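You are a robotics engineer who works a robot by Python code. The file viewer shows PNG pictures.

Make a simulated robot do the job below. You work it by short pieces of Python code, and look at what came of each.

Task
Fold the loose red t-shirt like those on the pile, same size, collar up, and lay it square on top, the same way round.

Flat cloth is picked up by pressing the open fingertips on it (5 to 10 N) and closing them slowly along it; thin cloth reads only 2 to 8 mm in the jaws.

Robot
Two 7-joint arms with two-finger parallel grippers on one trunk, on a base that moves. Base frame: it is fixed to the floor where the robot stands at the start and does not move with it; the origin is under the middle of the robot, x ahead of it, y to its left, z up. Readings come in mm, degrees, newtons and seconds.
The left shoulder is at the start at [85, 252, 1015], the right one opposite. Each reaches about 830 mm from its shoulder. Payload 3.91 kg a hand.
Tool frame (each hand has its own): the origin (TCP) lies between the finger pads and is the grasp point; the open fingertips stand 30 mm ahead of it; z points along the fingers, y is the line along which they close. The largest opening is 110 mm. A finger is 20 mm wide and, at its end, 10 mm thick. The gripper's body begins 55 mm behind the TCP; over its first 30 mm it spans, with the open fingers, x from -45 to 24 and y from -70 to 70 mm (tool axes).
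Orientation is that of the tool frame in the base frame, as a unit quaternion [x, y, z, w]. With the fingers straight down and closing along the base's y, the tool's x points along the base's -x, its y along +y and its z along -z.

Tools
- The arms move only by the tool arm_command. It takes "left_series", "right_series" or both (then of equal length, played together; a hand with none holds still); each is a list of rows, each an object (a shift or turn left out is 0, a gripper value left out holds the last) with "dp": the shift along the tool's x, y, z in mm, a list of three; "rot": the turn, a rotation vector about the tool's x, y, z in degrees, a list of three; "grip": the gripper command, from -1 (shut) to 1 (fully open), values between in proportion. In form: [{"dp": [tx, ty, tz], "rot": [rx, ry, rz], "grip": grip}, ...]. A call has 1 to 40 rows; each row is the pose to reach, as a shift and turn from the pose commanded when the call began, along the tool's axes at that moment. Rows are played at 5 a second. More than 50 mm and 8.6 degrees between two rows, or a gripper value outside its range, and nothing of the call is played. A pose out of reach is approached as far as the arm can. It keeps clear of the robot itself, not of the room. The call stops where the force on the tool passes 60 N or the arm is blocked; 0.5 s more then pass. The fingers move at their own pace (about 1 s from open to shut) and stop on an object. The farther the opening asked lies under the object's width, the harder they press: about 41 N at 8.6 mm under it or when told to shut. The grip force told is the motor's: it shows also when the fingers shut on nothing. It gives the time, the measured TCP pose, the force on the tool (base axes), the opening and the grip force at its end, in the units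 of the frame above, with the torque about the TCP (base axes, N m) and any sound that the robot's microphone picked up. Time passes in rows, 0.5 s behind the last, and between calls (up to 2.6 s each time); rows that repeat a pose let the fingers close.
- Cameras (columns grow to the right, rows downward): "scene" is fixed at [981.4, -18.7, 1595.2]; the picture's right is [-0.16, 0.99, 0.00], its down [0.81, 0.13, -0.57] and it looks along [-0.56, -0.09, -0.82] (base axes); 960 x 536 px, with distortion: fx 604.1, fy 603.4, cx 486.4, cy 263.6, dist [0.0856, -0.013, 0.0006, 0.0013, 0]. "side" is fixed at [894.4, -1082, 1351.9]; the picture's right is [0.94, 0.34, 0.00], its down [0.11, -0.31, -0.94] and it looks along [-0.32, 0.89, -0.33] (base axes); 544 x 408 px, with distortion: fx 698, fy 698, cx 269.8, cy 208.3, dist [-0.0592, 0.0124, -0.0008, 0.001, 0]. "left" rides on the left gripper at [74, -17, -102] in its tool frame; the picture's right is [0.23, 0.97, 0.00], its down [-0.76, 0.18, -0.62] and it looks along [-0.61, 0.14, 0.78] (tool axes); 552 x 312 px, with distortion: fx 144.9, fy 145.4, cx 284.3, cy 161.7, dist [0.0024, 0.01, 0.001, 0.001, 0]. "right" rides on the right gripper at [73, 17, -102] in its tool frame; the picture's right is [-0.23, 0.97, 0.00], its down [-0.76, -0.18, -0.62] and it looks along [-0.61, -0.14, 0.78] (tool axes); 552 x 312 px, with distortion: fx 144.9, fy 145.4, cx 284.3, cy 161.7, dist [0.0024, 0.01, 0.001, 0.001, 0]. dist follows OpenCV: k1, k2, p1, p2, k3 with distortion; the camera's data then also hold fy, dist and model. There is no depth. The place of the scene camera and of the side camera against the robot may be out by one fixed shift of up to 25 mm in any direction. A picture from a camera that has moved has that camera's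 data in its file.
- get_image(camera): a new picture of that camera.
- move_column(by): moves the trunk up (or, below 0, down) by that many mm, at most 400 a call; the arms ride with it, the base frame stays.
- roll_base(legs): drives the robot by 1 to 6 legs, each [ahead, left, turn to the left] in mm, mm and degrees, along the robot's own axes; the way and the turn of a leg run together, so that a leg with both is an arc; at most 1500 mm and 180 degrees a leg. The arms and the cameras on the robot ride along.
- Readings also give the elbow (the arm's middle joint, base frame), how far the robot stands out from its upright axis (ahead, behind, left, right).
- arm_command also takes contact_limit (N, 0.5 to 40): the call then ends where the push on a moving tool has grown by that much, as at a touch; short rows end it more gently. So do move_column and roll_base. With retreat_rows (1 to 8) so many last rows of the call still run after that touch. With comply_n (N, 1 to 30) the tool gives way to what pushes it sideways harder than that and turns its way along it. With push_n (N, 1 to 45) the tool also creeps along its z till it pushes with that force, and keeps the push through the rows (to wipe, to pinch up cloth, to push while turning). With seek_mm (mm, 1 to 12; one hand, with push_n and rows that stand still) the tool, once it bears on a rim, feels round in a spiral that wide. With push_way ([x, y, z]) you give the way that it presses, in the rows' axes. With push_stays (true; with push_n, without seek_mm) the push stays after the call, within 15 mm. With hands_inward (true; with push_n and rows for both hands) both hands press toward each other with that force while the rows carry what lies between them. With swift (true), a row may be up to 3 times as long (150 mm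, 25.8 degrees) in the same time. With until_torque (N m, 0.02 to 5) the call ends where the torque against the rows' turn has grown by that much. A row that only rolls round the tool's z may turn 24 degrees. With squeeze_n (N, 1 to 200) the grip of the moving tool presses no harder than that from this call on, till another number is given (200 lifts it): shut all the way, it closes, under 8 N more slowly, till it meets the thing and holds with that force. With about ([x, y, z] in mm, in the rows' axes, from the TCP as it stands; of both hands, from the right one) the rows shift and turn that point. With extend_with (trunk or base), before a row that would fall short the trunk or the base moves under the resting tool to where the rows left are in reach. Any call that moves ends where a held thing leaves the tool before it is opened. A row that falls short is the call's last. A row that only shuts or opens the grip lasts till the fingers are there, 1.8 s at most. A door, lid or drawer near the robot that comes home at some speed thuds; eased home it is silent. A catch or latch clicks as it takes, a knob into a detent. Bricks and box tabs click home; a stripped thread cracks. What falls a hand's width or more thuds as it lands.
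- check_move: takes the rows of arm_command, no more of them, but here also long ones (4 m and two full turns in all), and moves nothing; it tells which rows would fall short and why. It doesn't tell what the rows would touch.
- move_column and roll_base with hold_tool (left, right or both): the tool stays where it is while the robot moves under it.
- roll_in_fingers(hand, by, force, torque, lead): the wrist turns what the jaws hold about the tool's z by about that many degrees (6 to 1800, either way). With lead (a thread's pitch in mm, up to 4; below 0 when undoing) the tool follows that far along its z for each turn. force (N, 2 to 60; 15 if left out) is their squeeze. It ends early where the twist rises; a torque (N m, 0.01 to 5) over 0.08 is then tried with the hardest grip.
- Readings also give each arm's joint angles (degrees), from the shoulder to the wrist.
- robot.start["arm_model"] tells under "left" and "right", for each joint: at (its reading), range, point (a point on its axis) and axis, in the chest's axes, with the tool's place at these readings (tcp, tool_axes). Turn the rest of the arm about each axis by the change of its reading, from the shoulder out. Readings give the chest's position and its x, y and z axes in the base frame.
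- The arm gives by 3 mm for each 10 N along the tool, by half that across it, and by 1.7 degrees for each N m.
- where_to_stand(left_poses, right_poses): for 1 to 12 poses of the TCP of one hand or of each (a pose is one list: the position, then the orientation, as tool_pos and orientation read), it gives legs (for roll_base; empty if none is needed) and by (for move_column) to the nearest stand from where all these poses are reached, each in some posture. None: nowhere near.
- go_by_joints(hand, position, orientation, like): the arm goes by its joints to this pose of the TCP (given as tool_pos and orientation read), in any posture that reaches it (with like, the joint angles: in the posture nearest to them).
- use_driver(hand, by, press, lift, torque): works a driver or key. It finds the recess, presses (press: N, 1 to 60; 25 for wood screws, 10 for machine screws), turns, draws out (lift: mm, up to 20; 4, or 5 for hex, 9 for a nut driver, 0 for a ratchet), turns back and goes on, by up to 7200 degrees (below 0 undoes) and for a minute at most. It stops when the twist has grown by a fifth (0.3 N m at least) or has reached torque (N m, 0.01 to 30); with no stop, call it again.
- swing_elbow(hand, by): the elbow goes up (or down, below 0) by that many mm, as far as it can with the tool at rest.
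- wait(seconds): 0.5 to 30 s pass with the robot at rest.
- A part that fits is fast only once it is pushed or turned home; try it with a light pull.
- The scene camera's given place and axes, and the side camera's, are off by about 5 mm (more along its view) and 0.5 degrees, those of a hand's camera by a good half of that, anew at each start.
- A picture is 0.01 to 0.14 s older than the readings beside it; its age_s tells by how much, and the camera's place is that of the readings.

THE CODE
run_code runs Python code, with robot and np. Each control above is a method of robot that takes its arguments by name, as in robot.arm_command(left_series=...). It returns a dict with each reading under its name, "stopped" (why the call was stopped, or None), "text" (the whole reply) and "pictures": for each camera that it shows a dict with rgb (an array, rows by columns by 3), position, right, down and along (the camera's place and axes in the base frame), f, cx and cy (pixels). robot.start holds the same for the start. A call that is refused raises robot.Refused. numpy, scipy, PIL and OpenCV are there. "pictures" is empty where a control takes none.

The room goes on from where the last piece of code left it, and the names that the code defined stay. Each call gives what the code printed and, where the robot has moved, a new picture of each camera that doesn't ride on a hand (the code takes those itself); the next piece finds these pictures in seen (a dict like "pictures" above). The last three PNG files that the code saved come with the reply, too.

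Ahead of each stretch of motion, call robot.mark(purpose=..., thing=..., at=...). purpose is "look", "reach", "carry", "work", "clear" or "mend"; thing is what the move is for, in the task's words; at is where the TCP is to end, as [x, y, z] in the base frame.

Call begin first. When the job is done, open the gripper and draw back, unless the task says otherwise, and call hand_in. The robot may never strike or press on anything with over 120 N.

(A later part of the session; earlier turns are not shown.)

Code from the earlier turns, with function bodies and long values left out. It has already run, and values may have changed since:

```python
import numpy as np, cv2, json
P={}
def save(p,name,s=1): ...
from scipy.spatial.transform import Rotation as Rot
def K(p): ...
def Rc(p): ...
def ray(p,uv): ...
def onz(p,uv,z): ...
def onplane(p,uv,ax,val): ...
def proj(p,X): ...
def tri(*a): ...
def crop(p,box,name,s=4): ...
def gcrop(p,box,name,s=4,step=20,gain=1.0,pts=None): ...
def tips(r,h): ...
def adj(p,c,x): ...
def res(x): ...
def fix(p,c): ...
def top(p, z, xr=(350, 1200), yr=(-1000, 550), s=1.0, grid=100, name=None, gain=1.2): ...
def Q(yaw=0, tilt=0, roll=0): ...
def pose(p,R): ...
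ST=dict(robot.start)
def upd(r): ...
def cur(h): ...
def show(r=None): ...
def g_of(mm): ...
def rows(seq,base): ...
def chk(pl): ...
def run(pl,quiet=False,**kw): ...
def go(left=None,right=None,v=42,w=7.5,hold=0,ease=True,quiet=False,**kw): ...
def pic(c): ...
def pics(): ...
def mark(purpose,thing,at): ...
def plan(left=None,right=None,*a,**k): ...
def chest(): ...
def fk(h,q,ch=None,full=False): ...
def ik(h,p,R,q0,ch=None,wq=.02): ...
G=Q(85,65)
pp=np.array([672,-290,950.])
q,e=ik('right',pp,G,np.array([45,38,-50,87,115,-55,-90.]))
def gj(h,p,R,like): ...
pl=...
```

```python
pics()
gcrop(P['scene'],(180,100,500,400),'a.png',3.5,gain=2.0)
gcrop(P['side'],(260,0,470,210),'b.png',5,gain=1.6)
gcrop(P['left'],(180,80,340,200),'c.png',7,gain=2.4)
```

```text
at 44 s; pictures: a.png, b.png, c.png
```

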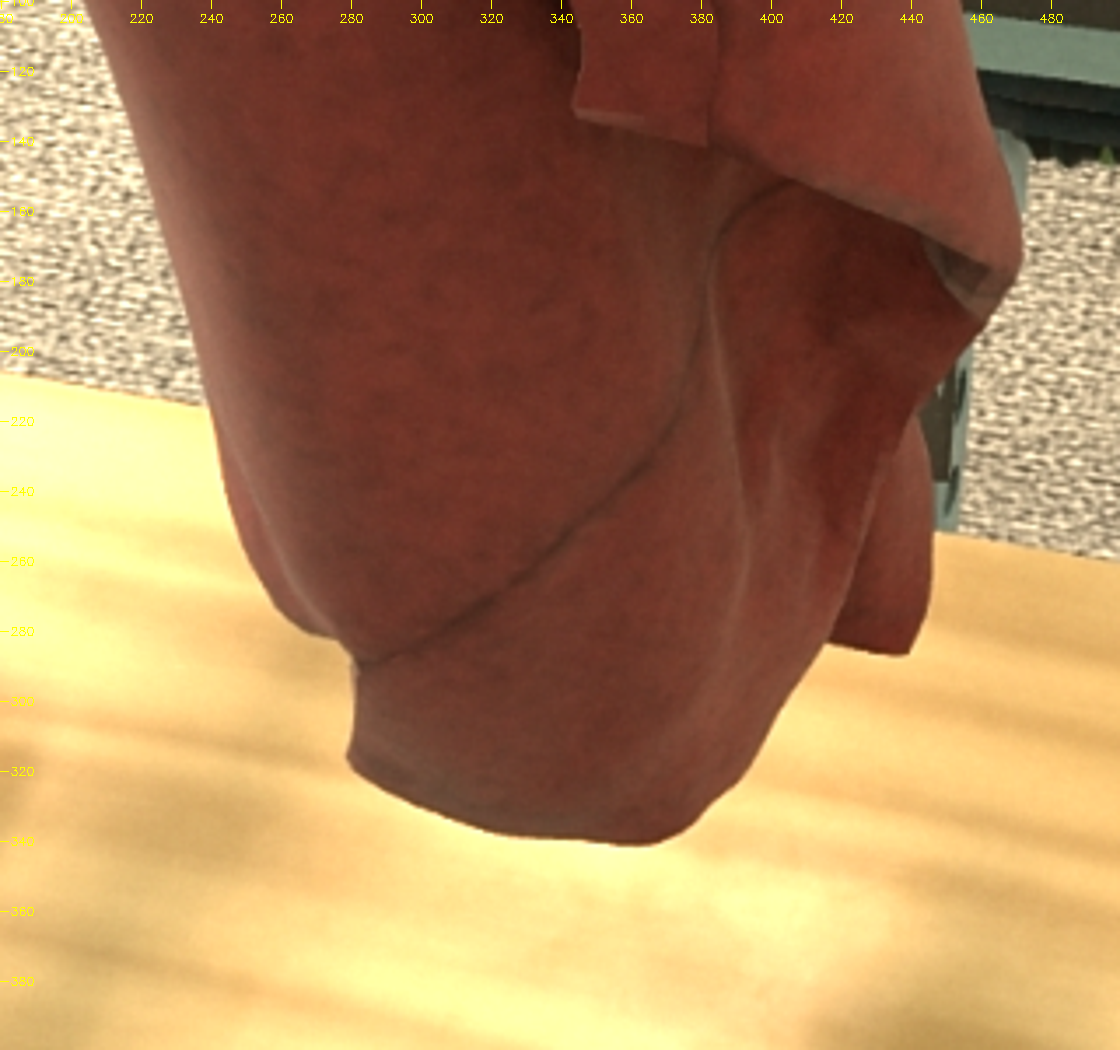

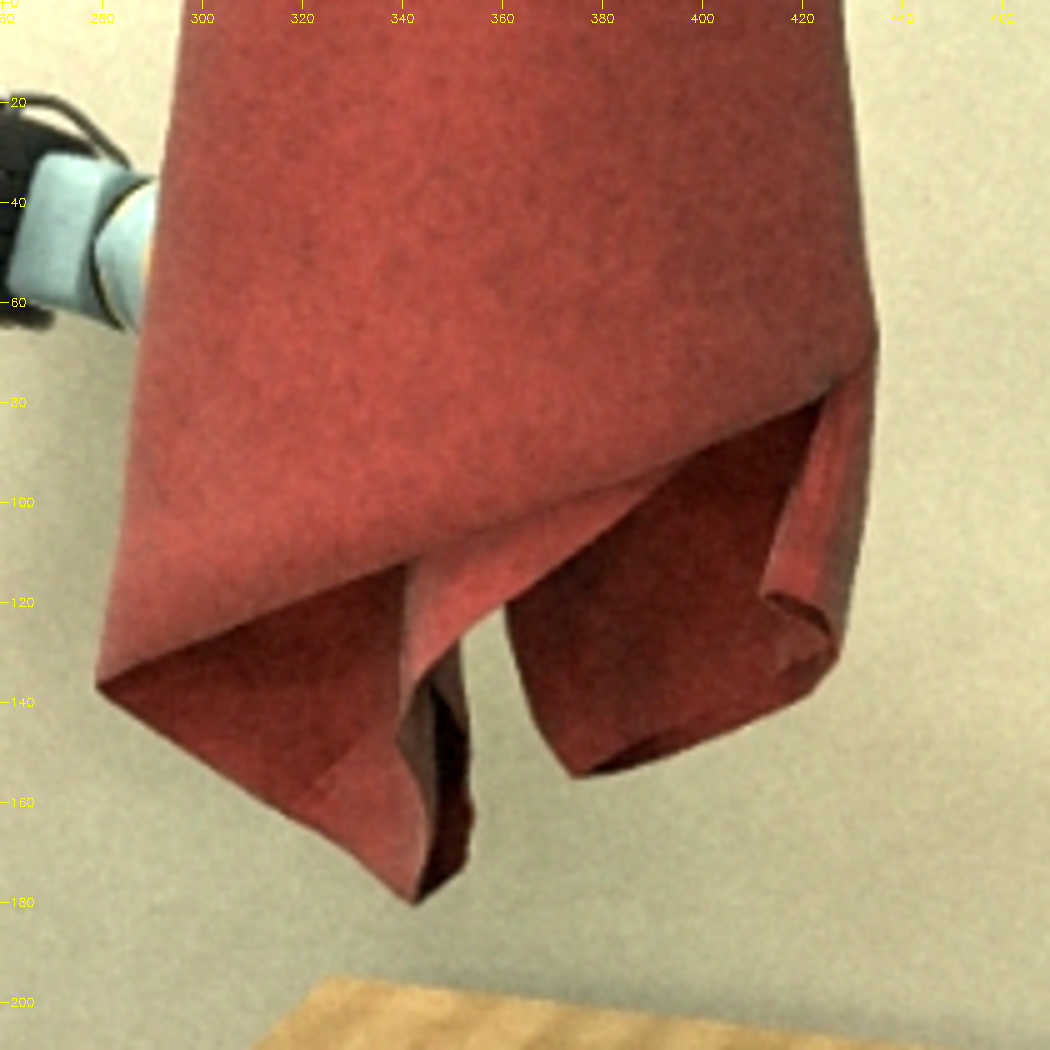

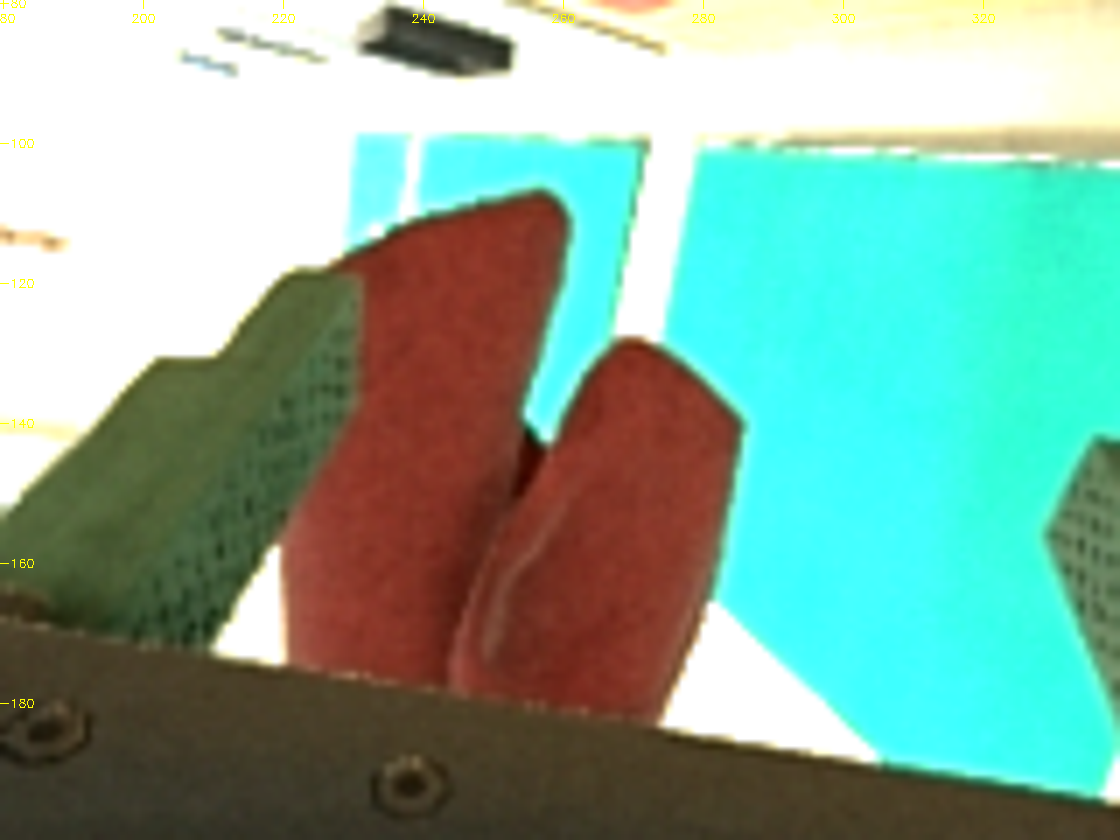

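```python
S,D,L=P['scene'],P['side'],P['left']
print('H',tri((S,(438,286)),(D,(342,180)),(L,(256,107))),tri((D,(342,180)),(L,(255,107))),tri((S,(438,286)),(D,(352,172))),tri((S,(438,286)),(L,(259,108))))
print('rim',tri((D,(320,164)),(L,(237,112))),tri((D,(280,137)),(L,(215,122))))
print('pit',tri((S,(282,290)),(D,(424,78))),'U',tri((S,(279,316)),(D,(412,119))),'T',tri((S,(413,285)),(D,(375,154))),tri((L,(270,128)),(D,(375,154))))
print(robot.get_image(camera='side')['text'])
```

```text
H (array([ 647.7, -114.4, 1037.9]), [2.2, 7.1, 7.2]) (array([ 657.8, -161. , 1045.3]), [0.6, 0.6]) (array([ 656.2, -110.4, 1044.9]), [3.1, 3.1]) (array([ 654.5, -110.3, 1046.1]), [1.0, 1.0])
rim (array([ 617.5, -149.2, 1063.9]), [4.2, 4.2]) (array([ 567.9, -170.2, 1101.3]), [0.1, 0.1])
pit (array([ 766.4, -193.2, 1197.3]), [1.5, 1.5]) U (array([ 760. , -211.4, 1147.5]), [4.1, 4.1]) T (array([ 687.7, -126.4, 1082. ]), [8.2, 8.2]) (array([ 702.5, -149.9, 1087.3]), [4.1, 4.1])
taken
at 46 s; pictures: none, as the robot has not moved
```

```python
pl=plan(right=[([660,-200,1690],Q(95,100))],left=[([640,-10,1000],Q(-108,92),.8)],v=16,w=4);r=chk(pl)
if 'every row' in r['text']:
    mark('reach','hem corner of the loose t-shirt',[595,-180,1010])
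    run(pl)
    upd(robot.wait(seconds=2))
    pics()
    gcrop(P['scene'],(220,100,620,400),'a.png',3,gain=2.0)
    gcrop(P['side'],(220,40,470,260),'b.png',4,gain=1.6)
    gcrop(P['left'],(180,60,380,200),'c.png',6,gain=2.2)
```

```text
14 rows: every row is in reach
left [639.7  -9.9 999.8] z [-0.31 -0.95  0.03] y [ 0.95 -0.31  0.  ] F [0.9, 1.1, 2.5] gap 98.5 0.1 q [43.3, 31.5, -41.3, 78.4, 135.8, -81.7, -91.1] elb [414.8, 289.1, 1020.0]
right [ 659.9 -199.4 1689.7] z [-0.09  0.98  0.18] y [-1.   -0.09 -0.  ] F [1.0, -0.5, -0.1] gap 2.8 41.3 q [119.0, 12.5, -24.5, 52.8, 124.1, -71.6, -24.8] elb [532.9, -431.9, 1386.9]
base [219.2, -119.9, 0.3] chest [213.2, -120.2, 1254.9] [0.9862, 0.0, -0.1657] trunk [-505.0, 10.0] t 48.9 stopped None
  > left joints allow a turn about the tool's z of: [90.0, -280.0]
  > right joints allow a turn about the tool's z of: [210.0, -150.0]
at 52 s; pictures: scene, side, a.png, b.png, c.png
```

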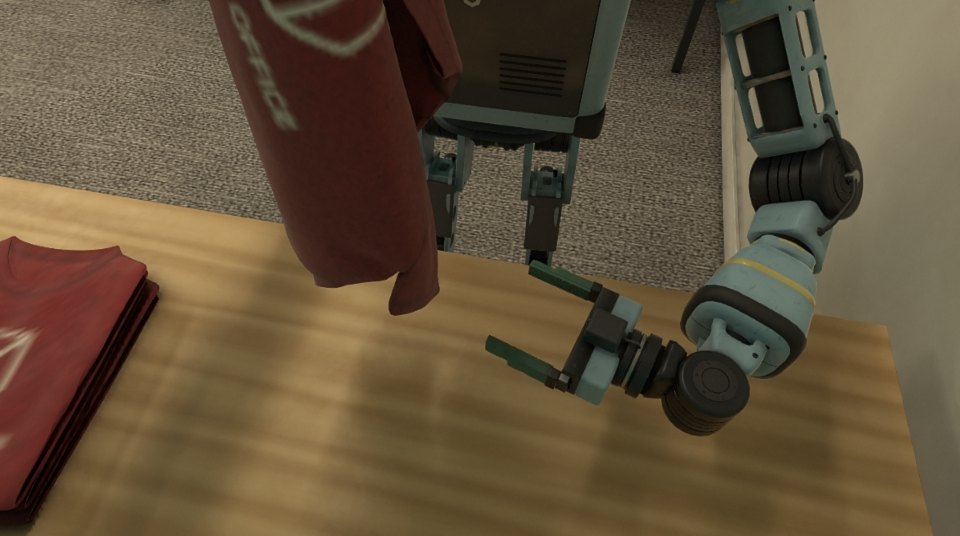

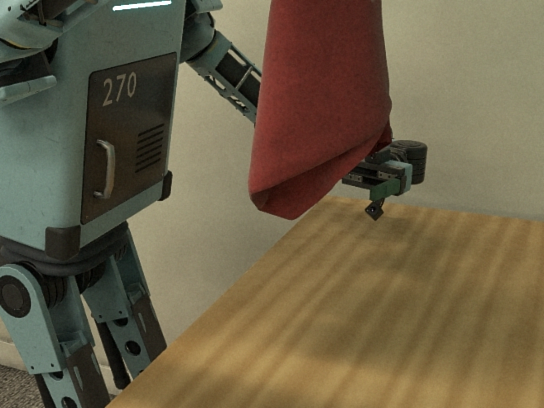

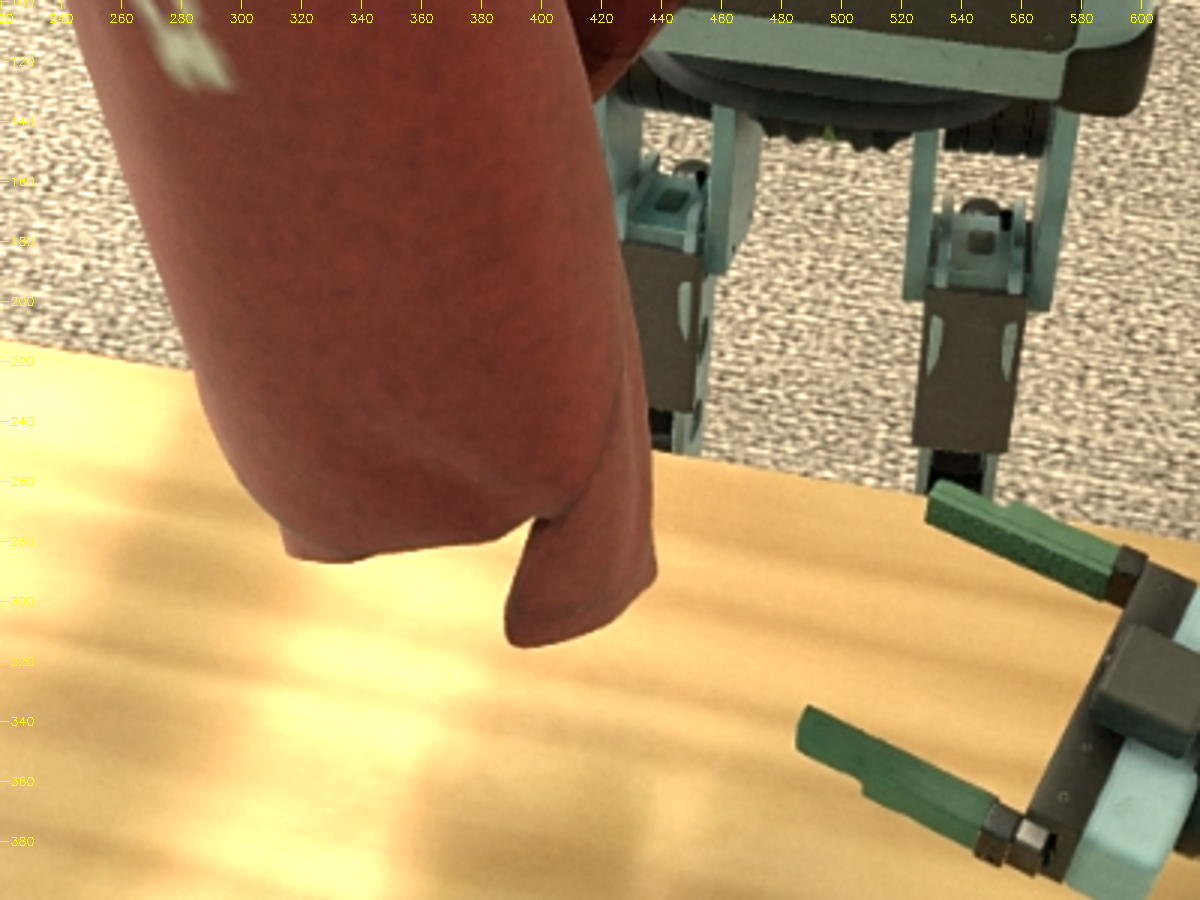

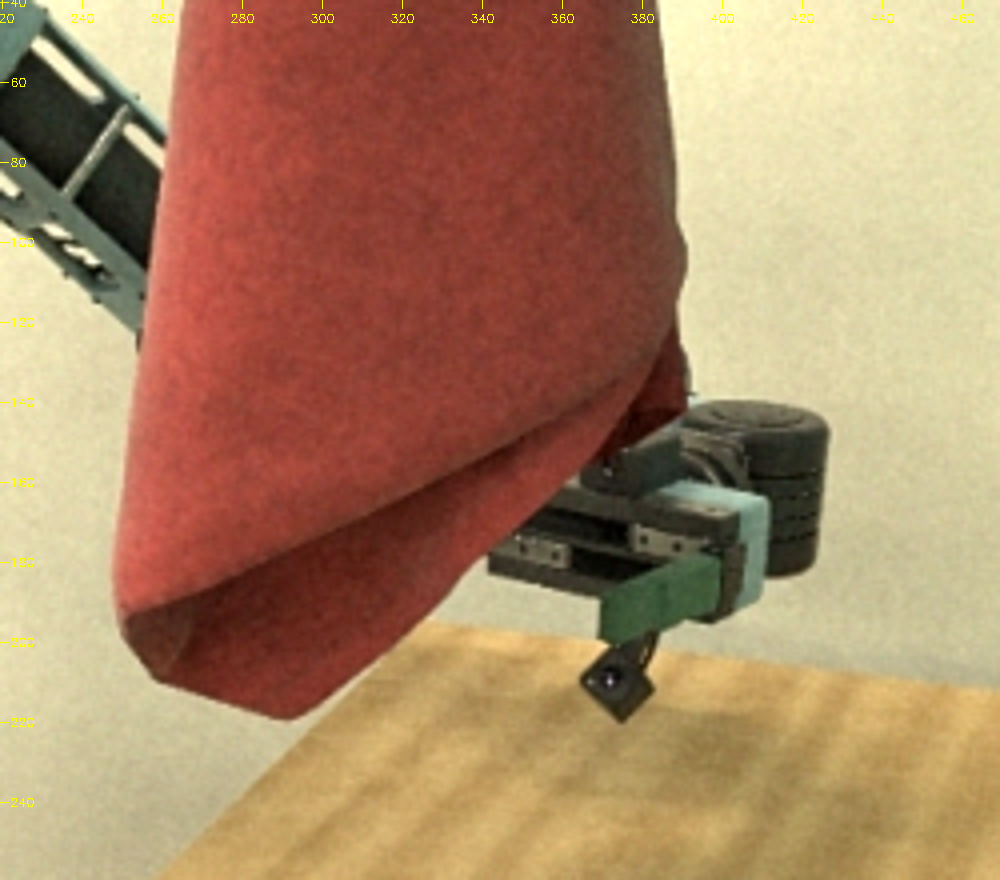

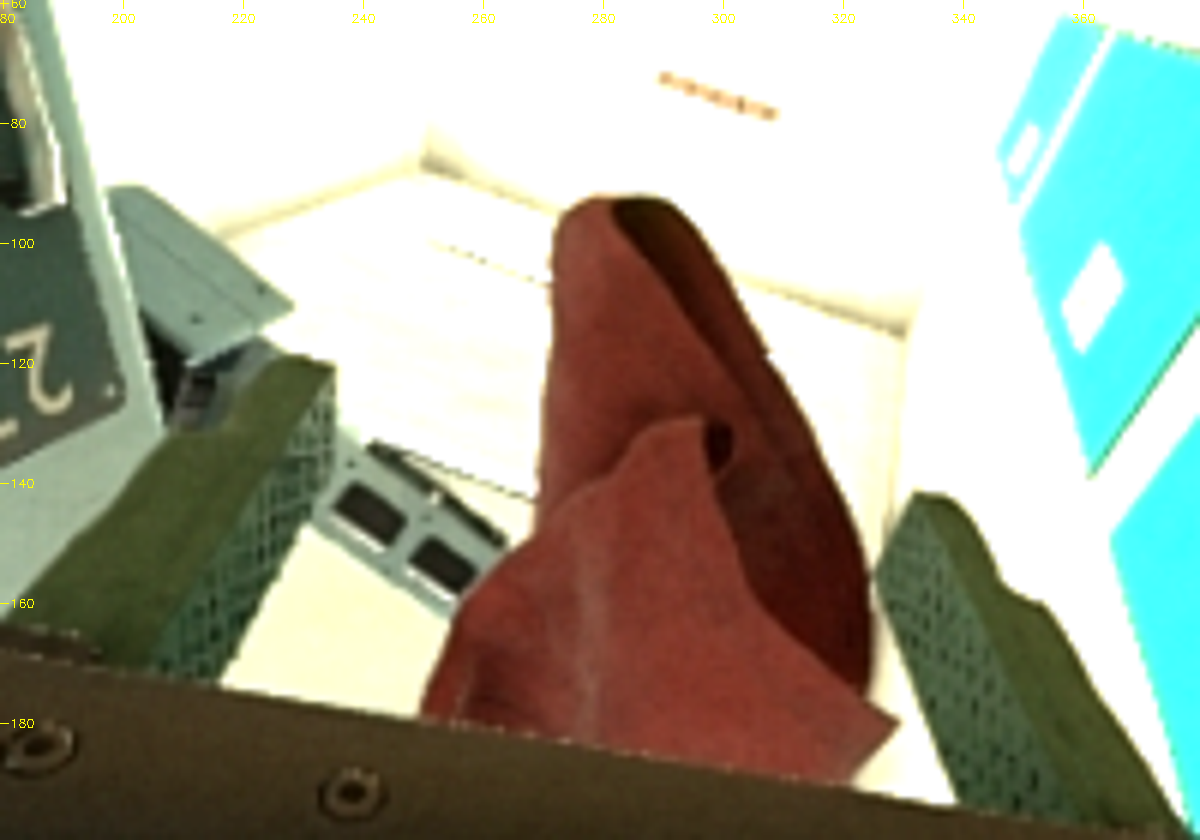

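```python
old=dict(P);pics()
S,D,L=P['scene'],P['side'],P['left']
def redmask(p):
    a=p['rgb'].astype(float);return (a[...,0]>1.65*a[...,1])&(a[...,0]>25)
for c in('side','left'):
    for p in(old[c],P[c]):
        m=redmask(p);ys,xs=np.nonzero(m);k=ys.max() if c=='side' else ys[(xs>240)&(xs<340)&(ys>60)].min();print(c,k,xs[ys==k].mean())
print(tri((D,(291,219)),(L,(286,92))),tri((D,(291,219)),(S,(335,286))),tri((D,(259,209)),(S,(315,284))),tri((D,(259,209)),(L,(274,94))))
print(tri((S,(392,314)),(L,(297,130))))
gcrop(P['scene'],(220,100,620,400),'a.png',3,gain=2.0)
gcrop(P['side'],(220,40,470,260),'b.png',4,gain=1.6)
gcrop(P['left'],(180,60,380,200),'c.png',6,gain=2.2)
```

```text
side 218 290.5
side 219 291.5
left 94 279.5
left 94 279.0
(array([ 586.5, -173.9,  987.3]), [4.6, 4.6]) (array([ 624. , -238.1,  998.7]), [17.5, 17.5]) (array([ 607. , -265.5, 1007.6]), [38.0, 38.0]) (array([ 552.3, -211.7, 1009.6]), [3.5, 3.5])
(array([ 652.2, -149.2, 1025.1]), [27.9, 27.9])
at 52 s; pictures: a.png, b.png, c.png
```

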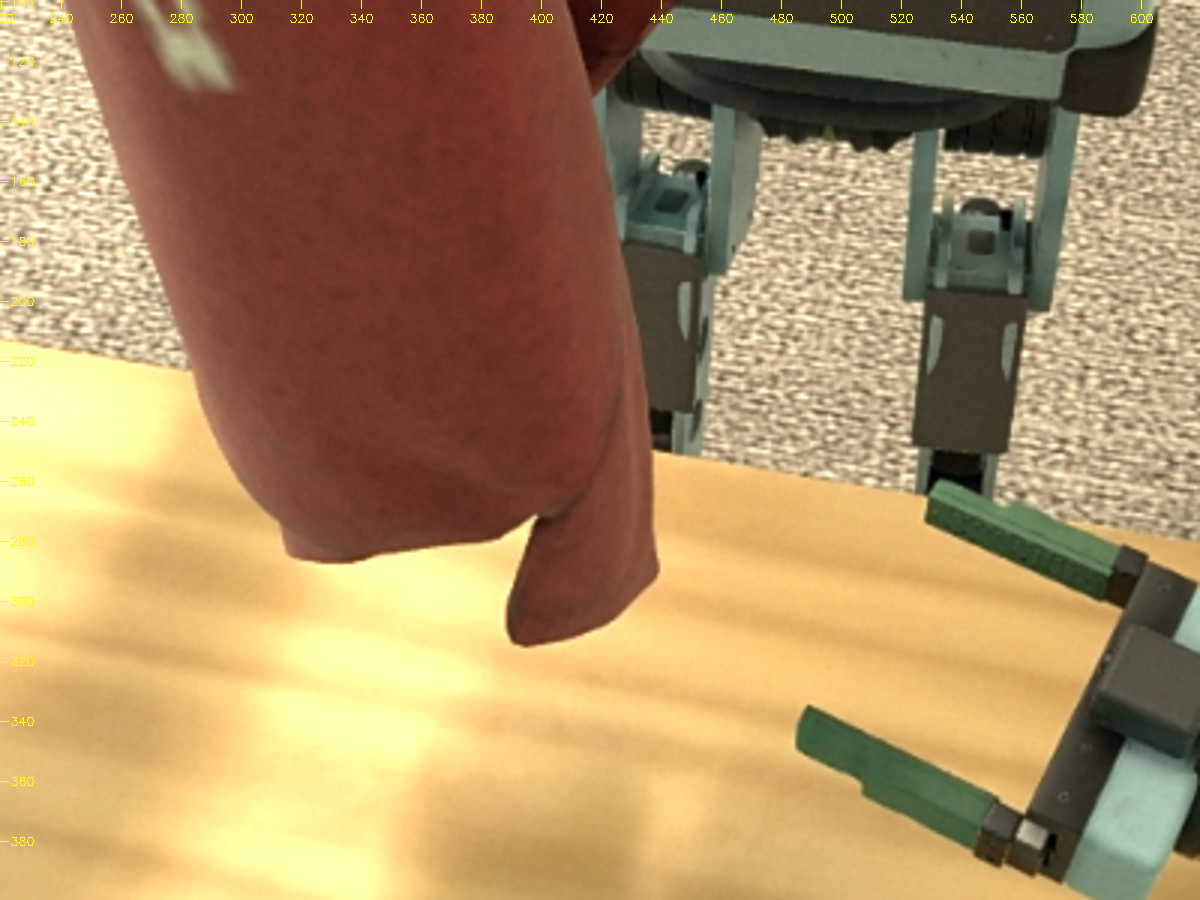

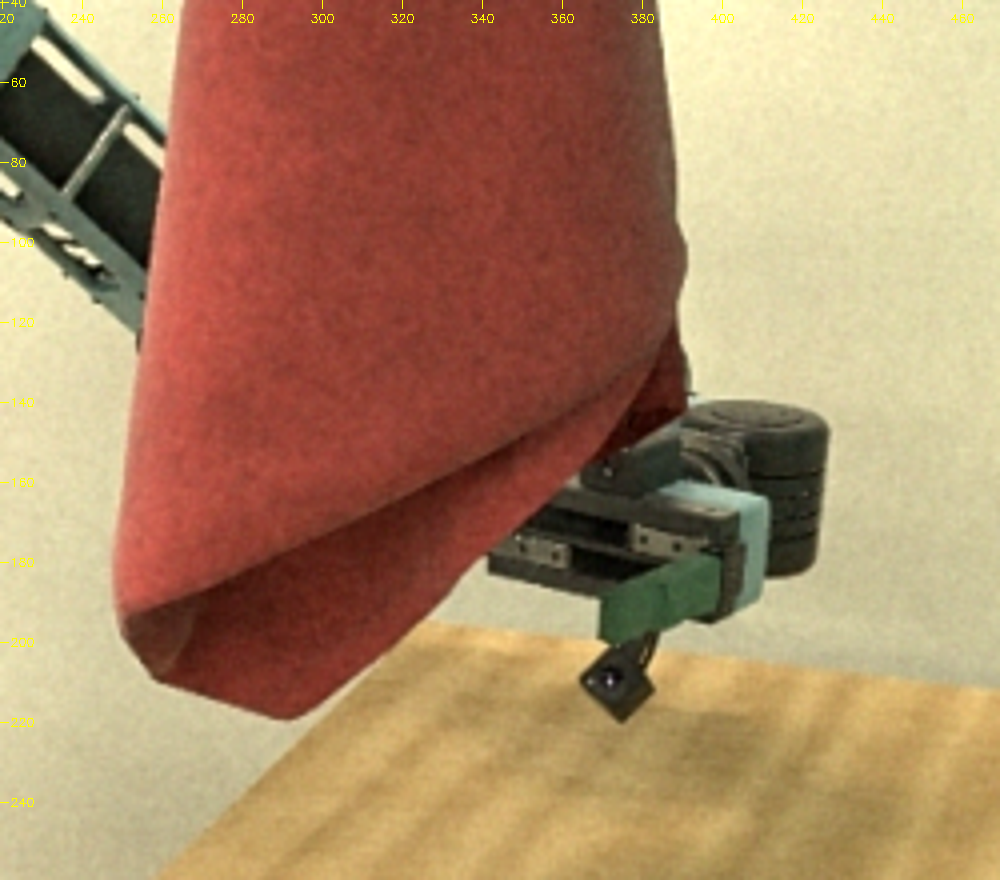

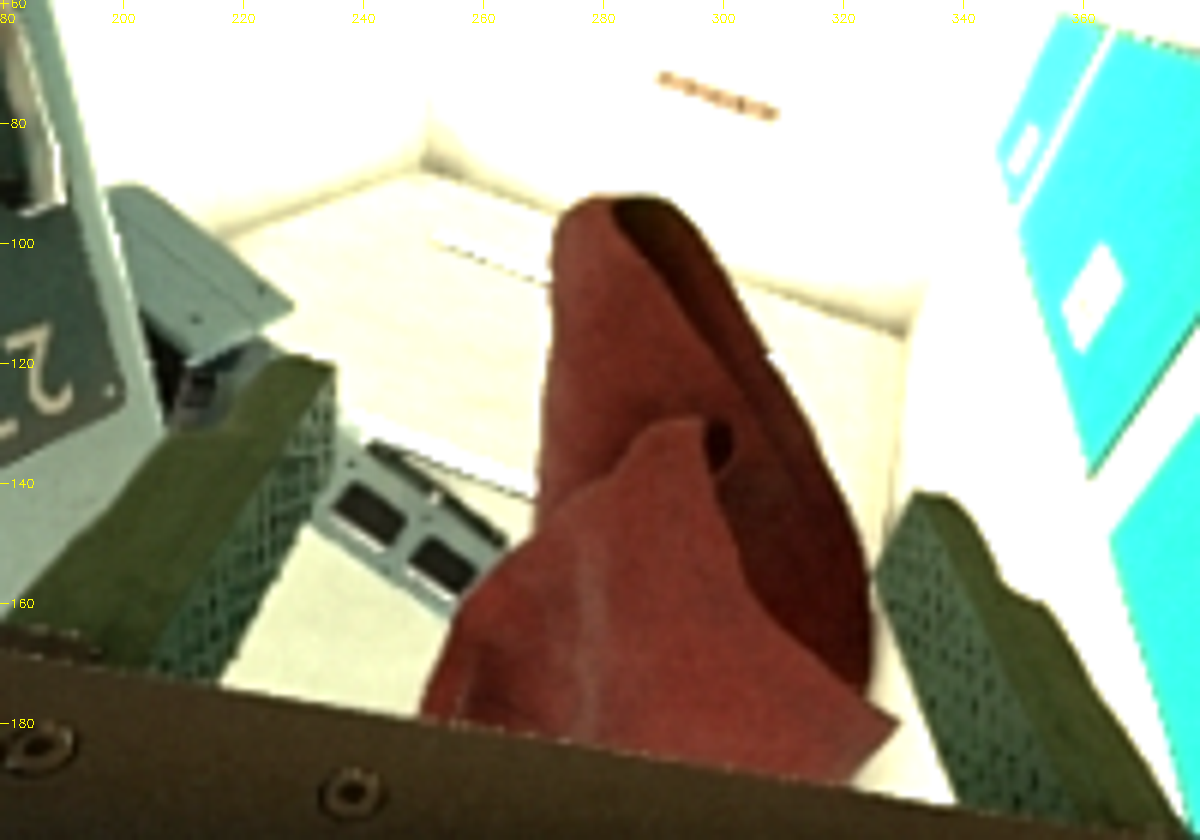

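```python
L1=P['left']
G=Q(-116,102)
go(left=[([621,-112,985],G,.5)],v=30)
pics();S,D,L=P['scene'],P['side'],P['left']
gcrop(P['left'],(180,40,400,200),'c.png',6,gain=2.2,pts=proj(L,[[588,-185,990]]))
```

```text
left [ 621.1 -111.9  984.7] z [-0.43 -0.88  0.21] y [ 0.9  -0.44  0.  ] F [0.4, 1.0, 2.4] gap 83.4 0.0 q [44.3, 15.8, -45.5, 67.3, 137.0, -85.3, -96.2] elb [435.9, 202.0, 995.8]
right [ 660.  -199.5 1689.8] z [-0.09  0.98  0.18] y [-1.   -0.09 -0.  ] F [0.9, -0.1, 0.2] gap 2.8 41.1 q [119.0, 12.5, -24.5, 52.8, 124.1, -71.6, -24.8] elb [532.9, -431.9, 1386.9]
base [219.2, -119.9, 0.3] chest [213.3, -120.3, 1254.9] [0.9862, 0.0, -0.1657] trunk [-505.0, 10.0] t 53.6 stopped None
  > left joints allow a turn about the tool's z of: [80.0, -280.0]
at 54 s; pictures: scene, side, c.png
```

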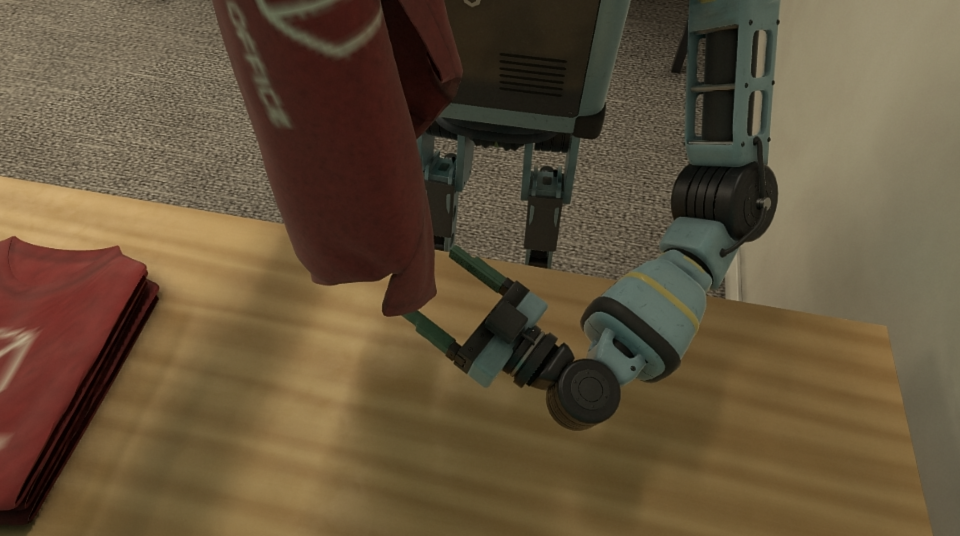

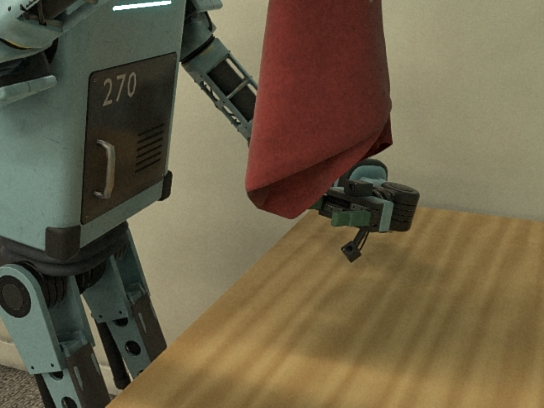

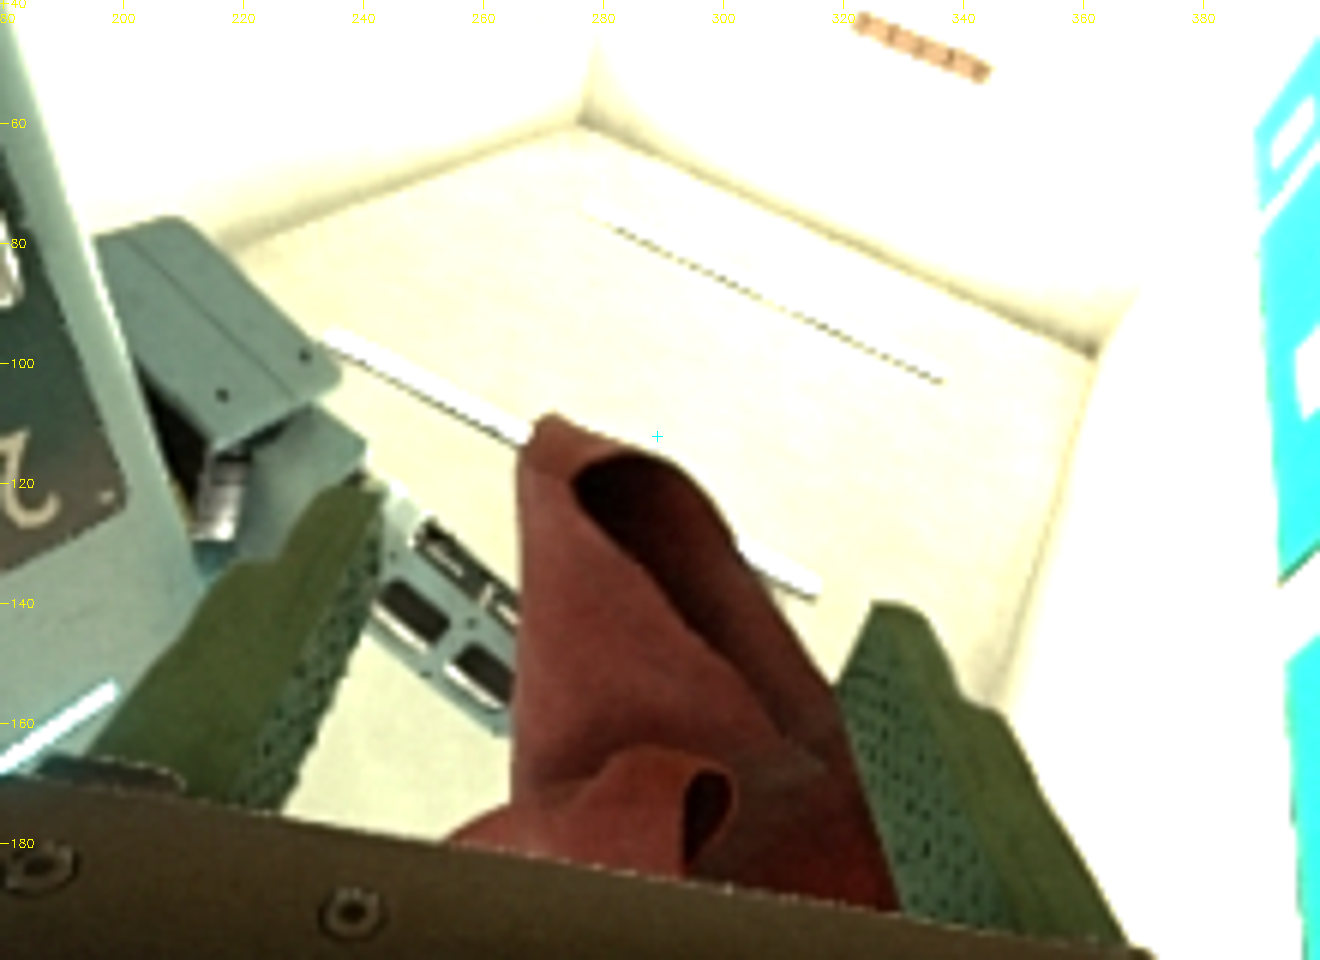

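```python
print(tri((L1,(282,94)),(L,(275,120))),tri((L1,(291,94)),(L,(293,118))),tri((L1,(286,92.5)),(L,(284,115.5))),tri((L1,(286,92.5)),(L,(284,115.5)),(D,(290,218))),tri((L1,(291,94)),(L,(293,118)),(D,(291,218))))
print(tri((L,(268,117)),(D,(258,209))),tri((L,(271,109)),(D,(247,192))),tri((L,(298,168)),(L1,(298,131)),(S,(434,293))))
```

```text
(array([ 581.6, -163. ,  994.1]), [0.4, 0.4]) (array([ 593.2, -187. ,  996.1]), [1.3, 1.3]) (array([ 584. , -180.4,  994.5]), [0.2, 0.2]) (array([ 586.1, -174.9,  989.4]), [3.6, 1.3, 4.8]) (array([ 592.8, -188.4,  994.2]), [2.2, 2.8, 4.3])
(array([ 551.2, -199.2, 1011. ]), [10.2, 10.2]) (array([ 540.1, -229.4, 1031.9]), [3.1, 3.1]) (array([ 636. , -121.5, 1014.8]), [9.7, 11.8, 7.0])
at 54 s; pictures: none, as the robot has not moved
```

```python
G=Q(-131,103)
pl=plan(left=[([608,-150,1000],Q(-128,103),.45),([584,-178,1010],G)],v=20,w=5);r=chk(pl)
if 'every row' in r['text']:
    run(pl,quiet=True);pic('left');gcrop(P['left'],(180,40,400,200),'b.png',5,gain=2.2)
    go(left=[(None,None,-1)],hold=1)
    pics();gcrop(P['left'],(180,40,400,200),'c.png',5,gain=2.2)
```

```text
7 rows: every row is in reach
left [ 584.1 -178.  1010.3] z [-0.64 -0.74  0.22] y [ 0.76 -0.65 -0.01] F [-0.5, 1.2, 1.9] gap 2.8 40.8 q [49.3, 6.7, -51.7, 63.4, 136.8, -91.1, -92.3] elb [461.1, 147.0, 1007.9]
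right [ 659.9 -199.5 1689.7] z [-0.09  0.98  0.18] y [-1.   -0.09 -0.  ] F [0.7, -0.3, 0.1] gap 2.8 41.1 q [119.0, 12.5, -24.5, 52.8, 124.1, -71.6, -24.8] elb [532.9, -431.9, 1386.9]
base [219.2, -119.9, 0.3] chest [213.2, -120.3, 1255.0] [0.9862, 0.0, -0.1654] trunk [-505.0, 10.0] t 57.5 stopped None
  > left joints allow a turn about the tool's z of: [90.0, -280.0]
at 58 s; pictures: scene, side, b.png, c.png
```

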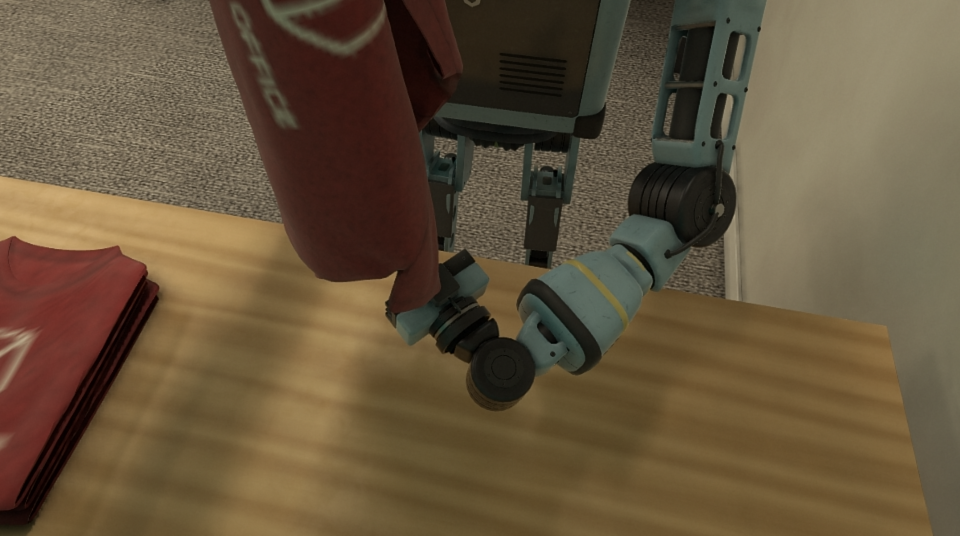

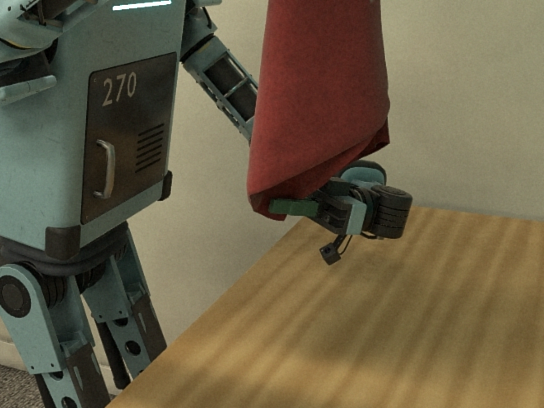

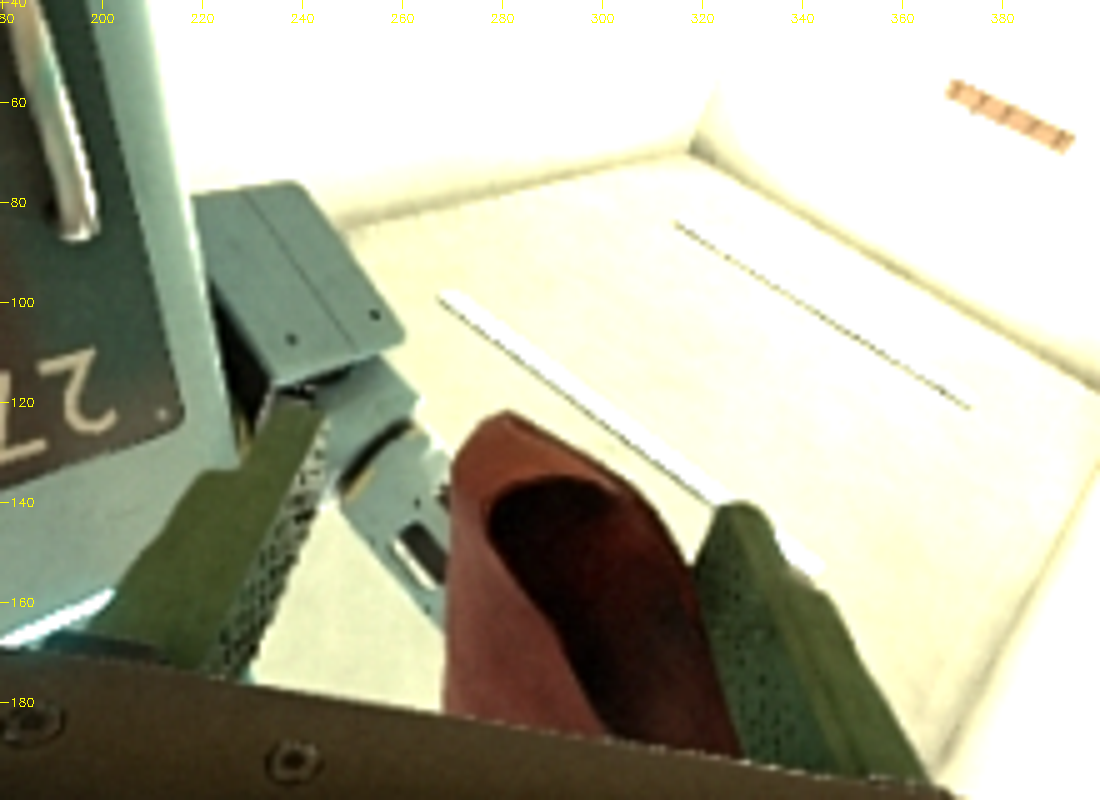

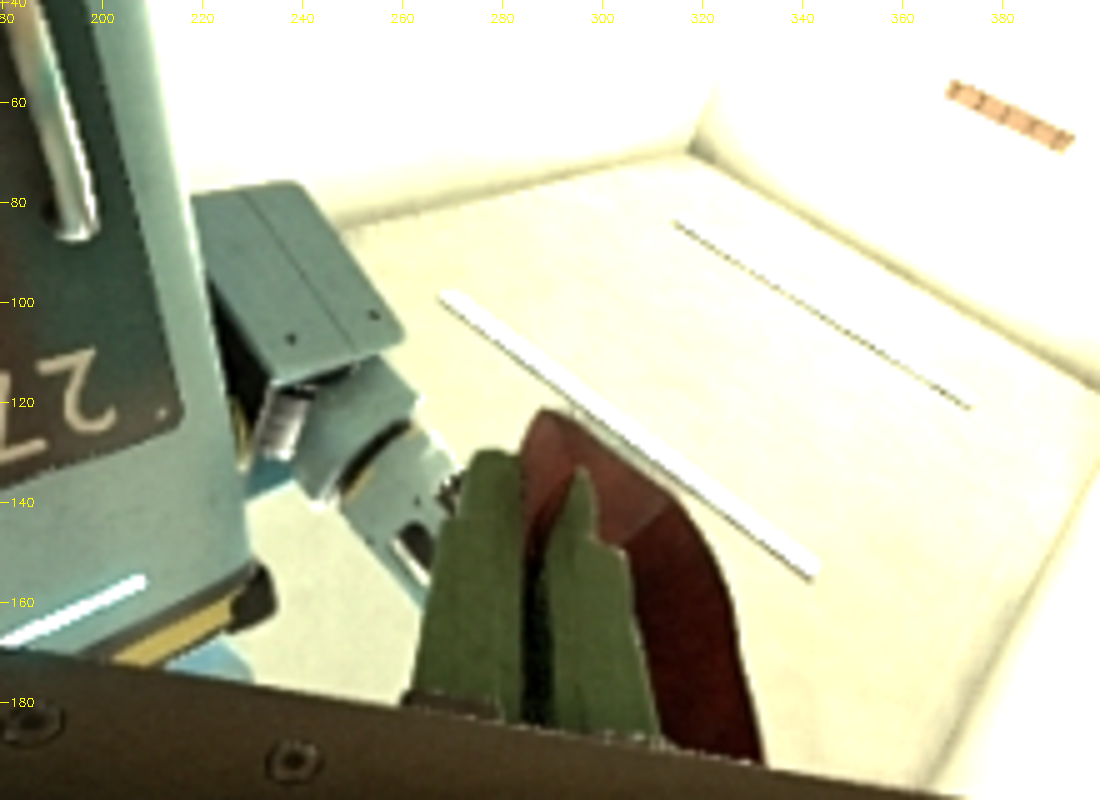

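```python
def QR(yaw,tilt,r): return Q(yaw,tilt)*Rot.from_euler('z',r,degrees=True)
Lw=[([620,-60,1070],QR(-108,95,-10)),([650,-10,1300],QR(-85,90,-90)),([655,-10,1440],QR(-75,88,-140)),([660,-10,1520],QR(-70,86,-165)),([660,-40,1660],QR(-65,85,-180))]
Rw=[([660,-270,1600],Q(80,98)),([670,-340,1400],Q(70,85)),([670,-350,1260],Q(70,70),-1),([660,-380,1220],Q(70,62),.6),([620,-420,1080],Q(70,70),1)]
pl=plan(left=Lw,right=Rw,v=40);chk(pl)
def simq(h,seq,q=None,step=3):
    q=np.array(ST[h+'_joint angles']) if q is None else q
    for p,R,g in seq[step-1::step]+seq[-1:]:
        q,e=ik(h,p,R,q,wq=.05);print(p.round(),q.round(),round(e,1),'elb',fk(h,q,full=True)[2][3].round())
    return q
simq('left',pl['left']);print(max(np.linalg.norm(a[0]-b[0]) for a,b in zip(pl['left'],pl['right'])))
```

```text
31 rows: every row is in reach
[ 609.  -93. 1045.] [ 46.  23. -46.  83. 138. -79. -80.] 0.0 elb [ 436.  244. 1012.]
[ 627.  -47. 1100.] [ 47.  35. -43.  96. 142. -66. -60.] 0.0 elb [ 421.  308. 1039.]
[ 637.  -27. 1160.] [ 52.  43. -44. 103. 148. -55. -35.] 0.0 elb [ 423.  343. 1076.]
[ 645.  -15. 1224.] [ 62.  50. -49. 109. 152. -44.  -7.] 0.0 elb [ 427.  374. 1129.]
[ 649.  -10. 1287.] [ 79.  56. -58. 112. 152. -37.  24.] 0.1 elb [ 433.  393. 1192.]
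[ 652.  -10. 1346.] [ 94.  58. -67. 113. 153. -32.  53.] 0.1 elb [ 433.  399. 1246.]
[ 654.  -10. 1405.] [112.  58. -77. 111. 154. -28.  83.] 0.1 elb [ 428.  399. 1301.]
[ 657.  -10. 1468.] [130.  56. -88. 106. 155. -29. 112.] 0.1 elb [ 417.  389. 1359.]
[ 660.  -12. 1543.] [145.  50. -97.  96. 157. -32. 138.] 0.1 elb [ 402.  366. 1419.]
[ 660.  -36. 1645.] [ 156.   37. -101.   77.  160.  -40.  155.] 0.0 elb [ 395.  308. 1485.]
[ 660.  -40. 1660.] [ 157.   35. -102.   74.  160.  -42.  157.] 0.0 elb [ 395.  297. 1493.]
694.5502141674135
at 58 s; pictures: scene, side
```

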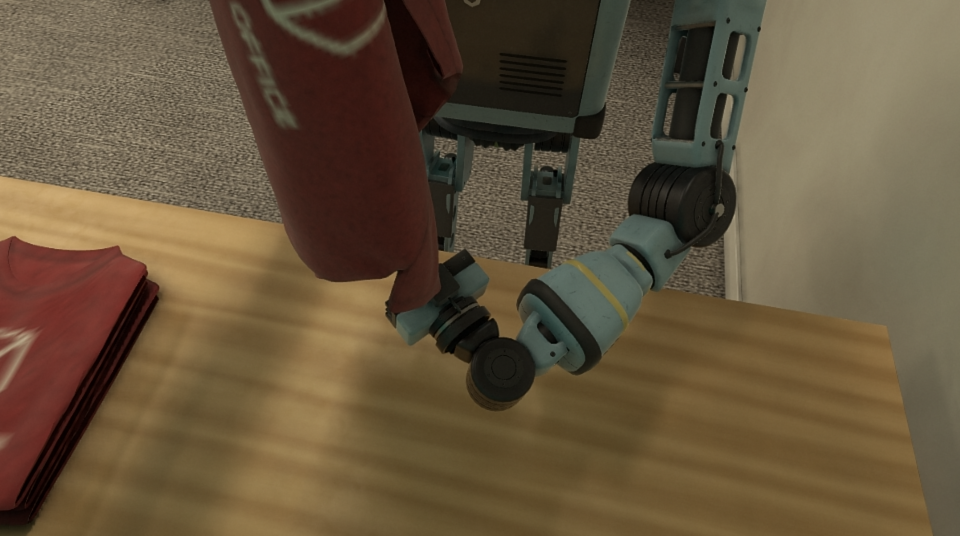

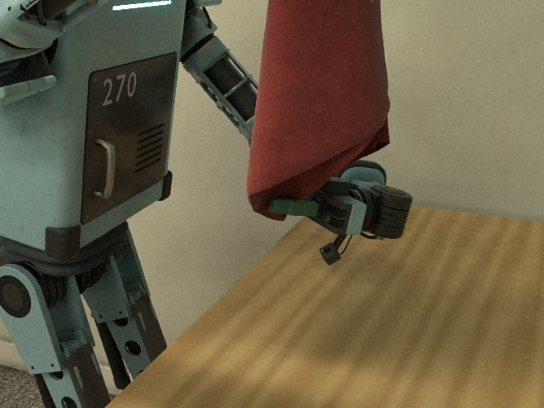

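```python
mark('work','loose red t-shirt',[660,-40,1660])
run(pl)
upd(robot.wait(seconds=2))
pics()
gcrop(P['scene'],(300,0,700,440),'a.png',2.5,gain=2.0)
gcrop(P['side'],(220,0,470,260),'b.png',4,gain=1.6)
save(P['right'],'c.png',2)
```

```text
left [ 661.   -38.6 1659.1] z [ 0.42 -0.9  -0.09] y [-0.9  -0.43  0.  ] F [3.6, -0.5, 1.6] gap 2.8 40.9 q [148.2, 35.3, -86.3, 73.6, 142.8, -45.4, 166.8] elb [422.9, 299.9, 1470.1]
right [ 618.8 -420.1 1079.9] z [ 0.32  0.88 -0.34] y [-0.94  0.34  0.  ] F [1.5, -0.2, 0.7] gap 108.3 0.0 q [9.4, 65.8, -1.4, 113.1, 125.9, -54.8, -64.3] elb [263.2, -675.9, 1114.0]
base [219.2, -119.9, 0.3] chest [213.6, -120.4, 1254.7] [0.986, 0.0, -0.1667] trunk [-505.0, 10.0] t 64.7 stopped None
  > left joints allow a turn about the tool's z of: [350.0, -10.0]
  > right joints allow a turn about the tool's z of: [260.0, -120.0]
at 70 s; pictures: scene, side, a.png, b.png, c.png
```

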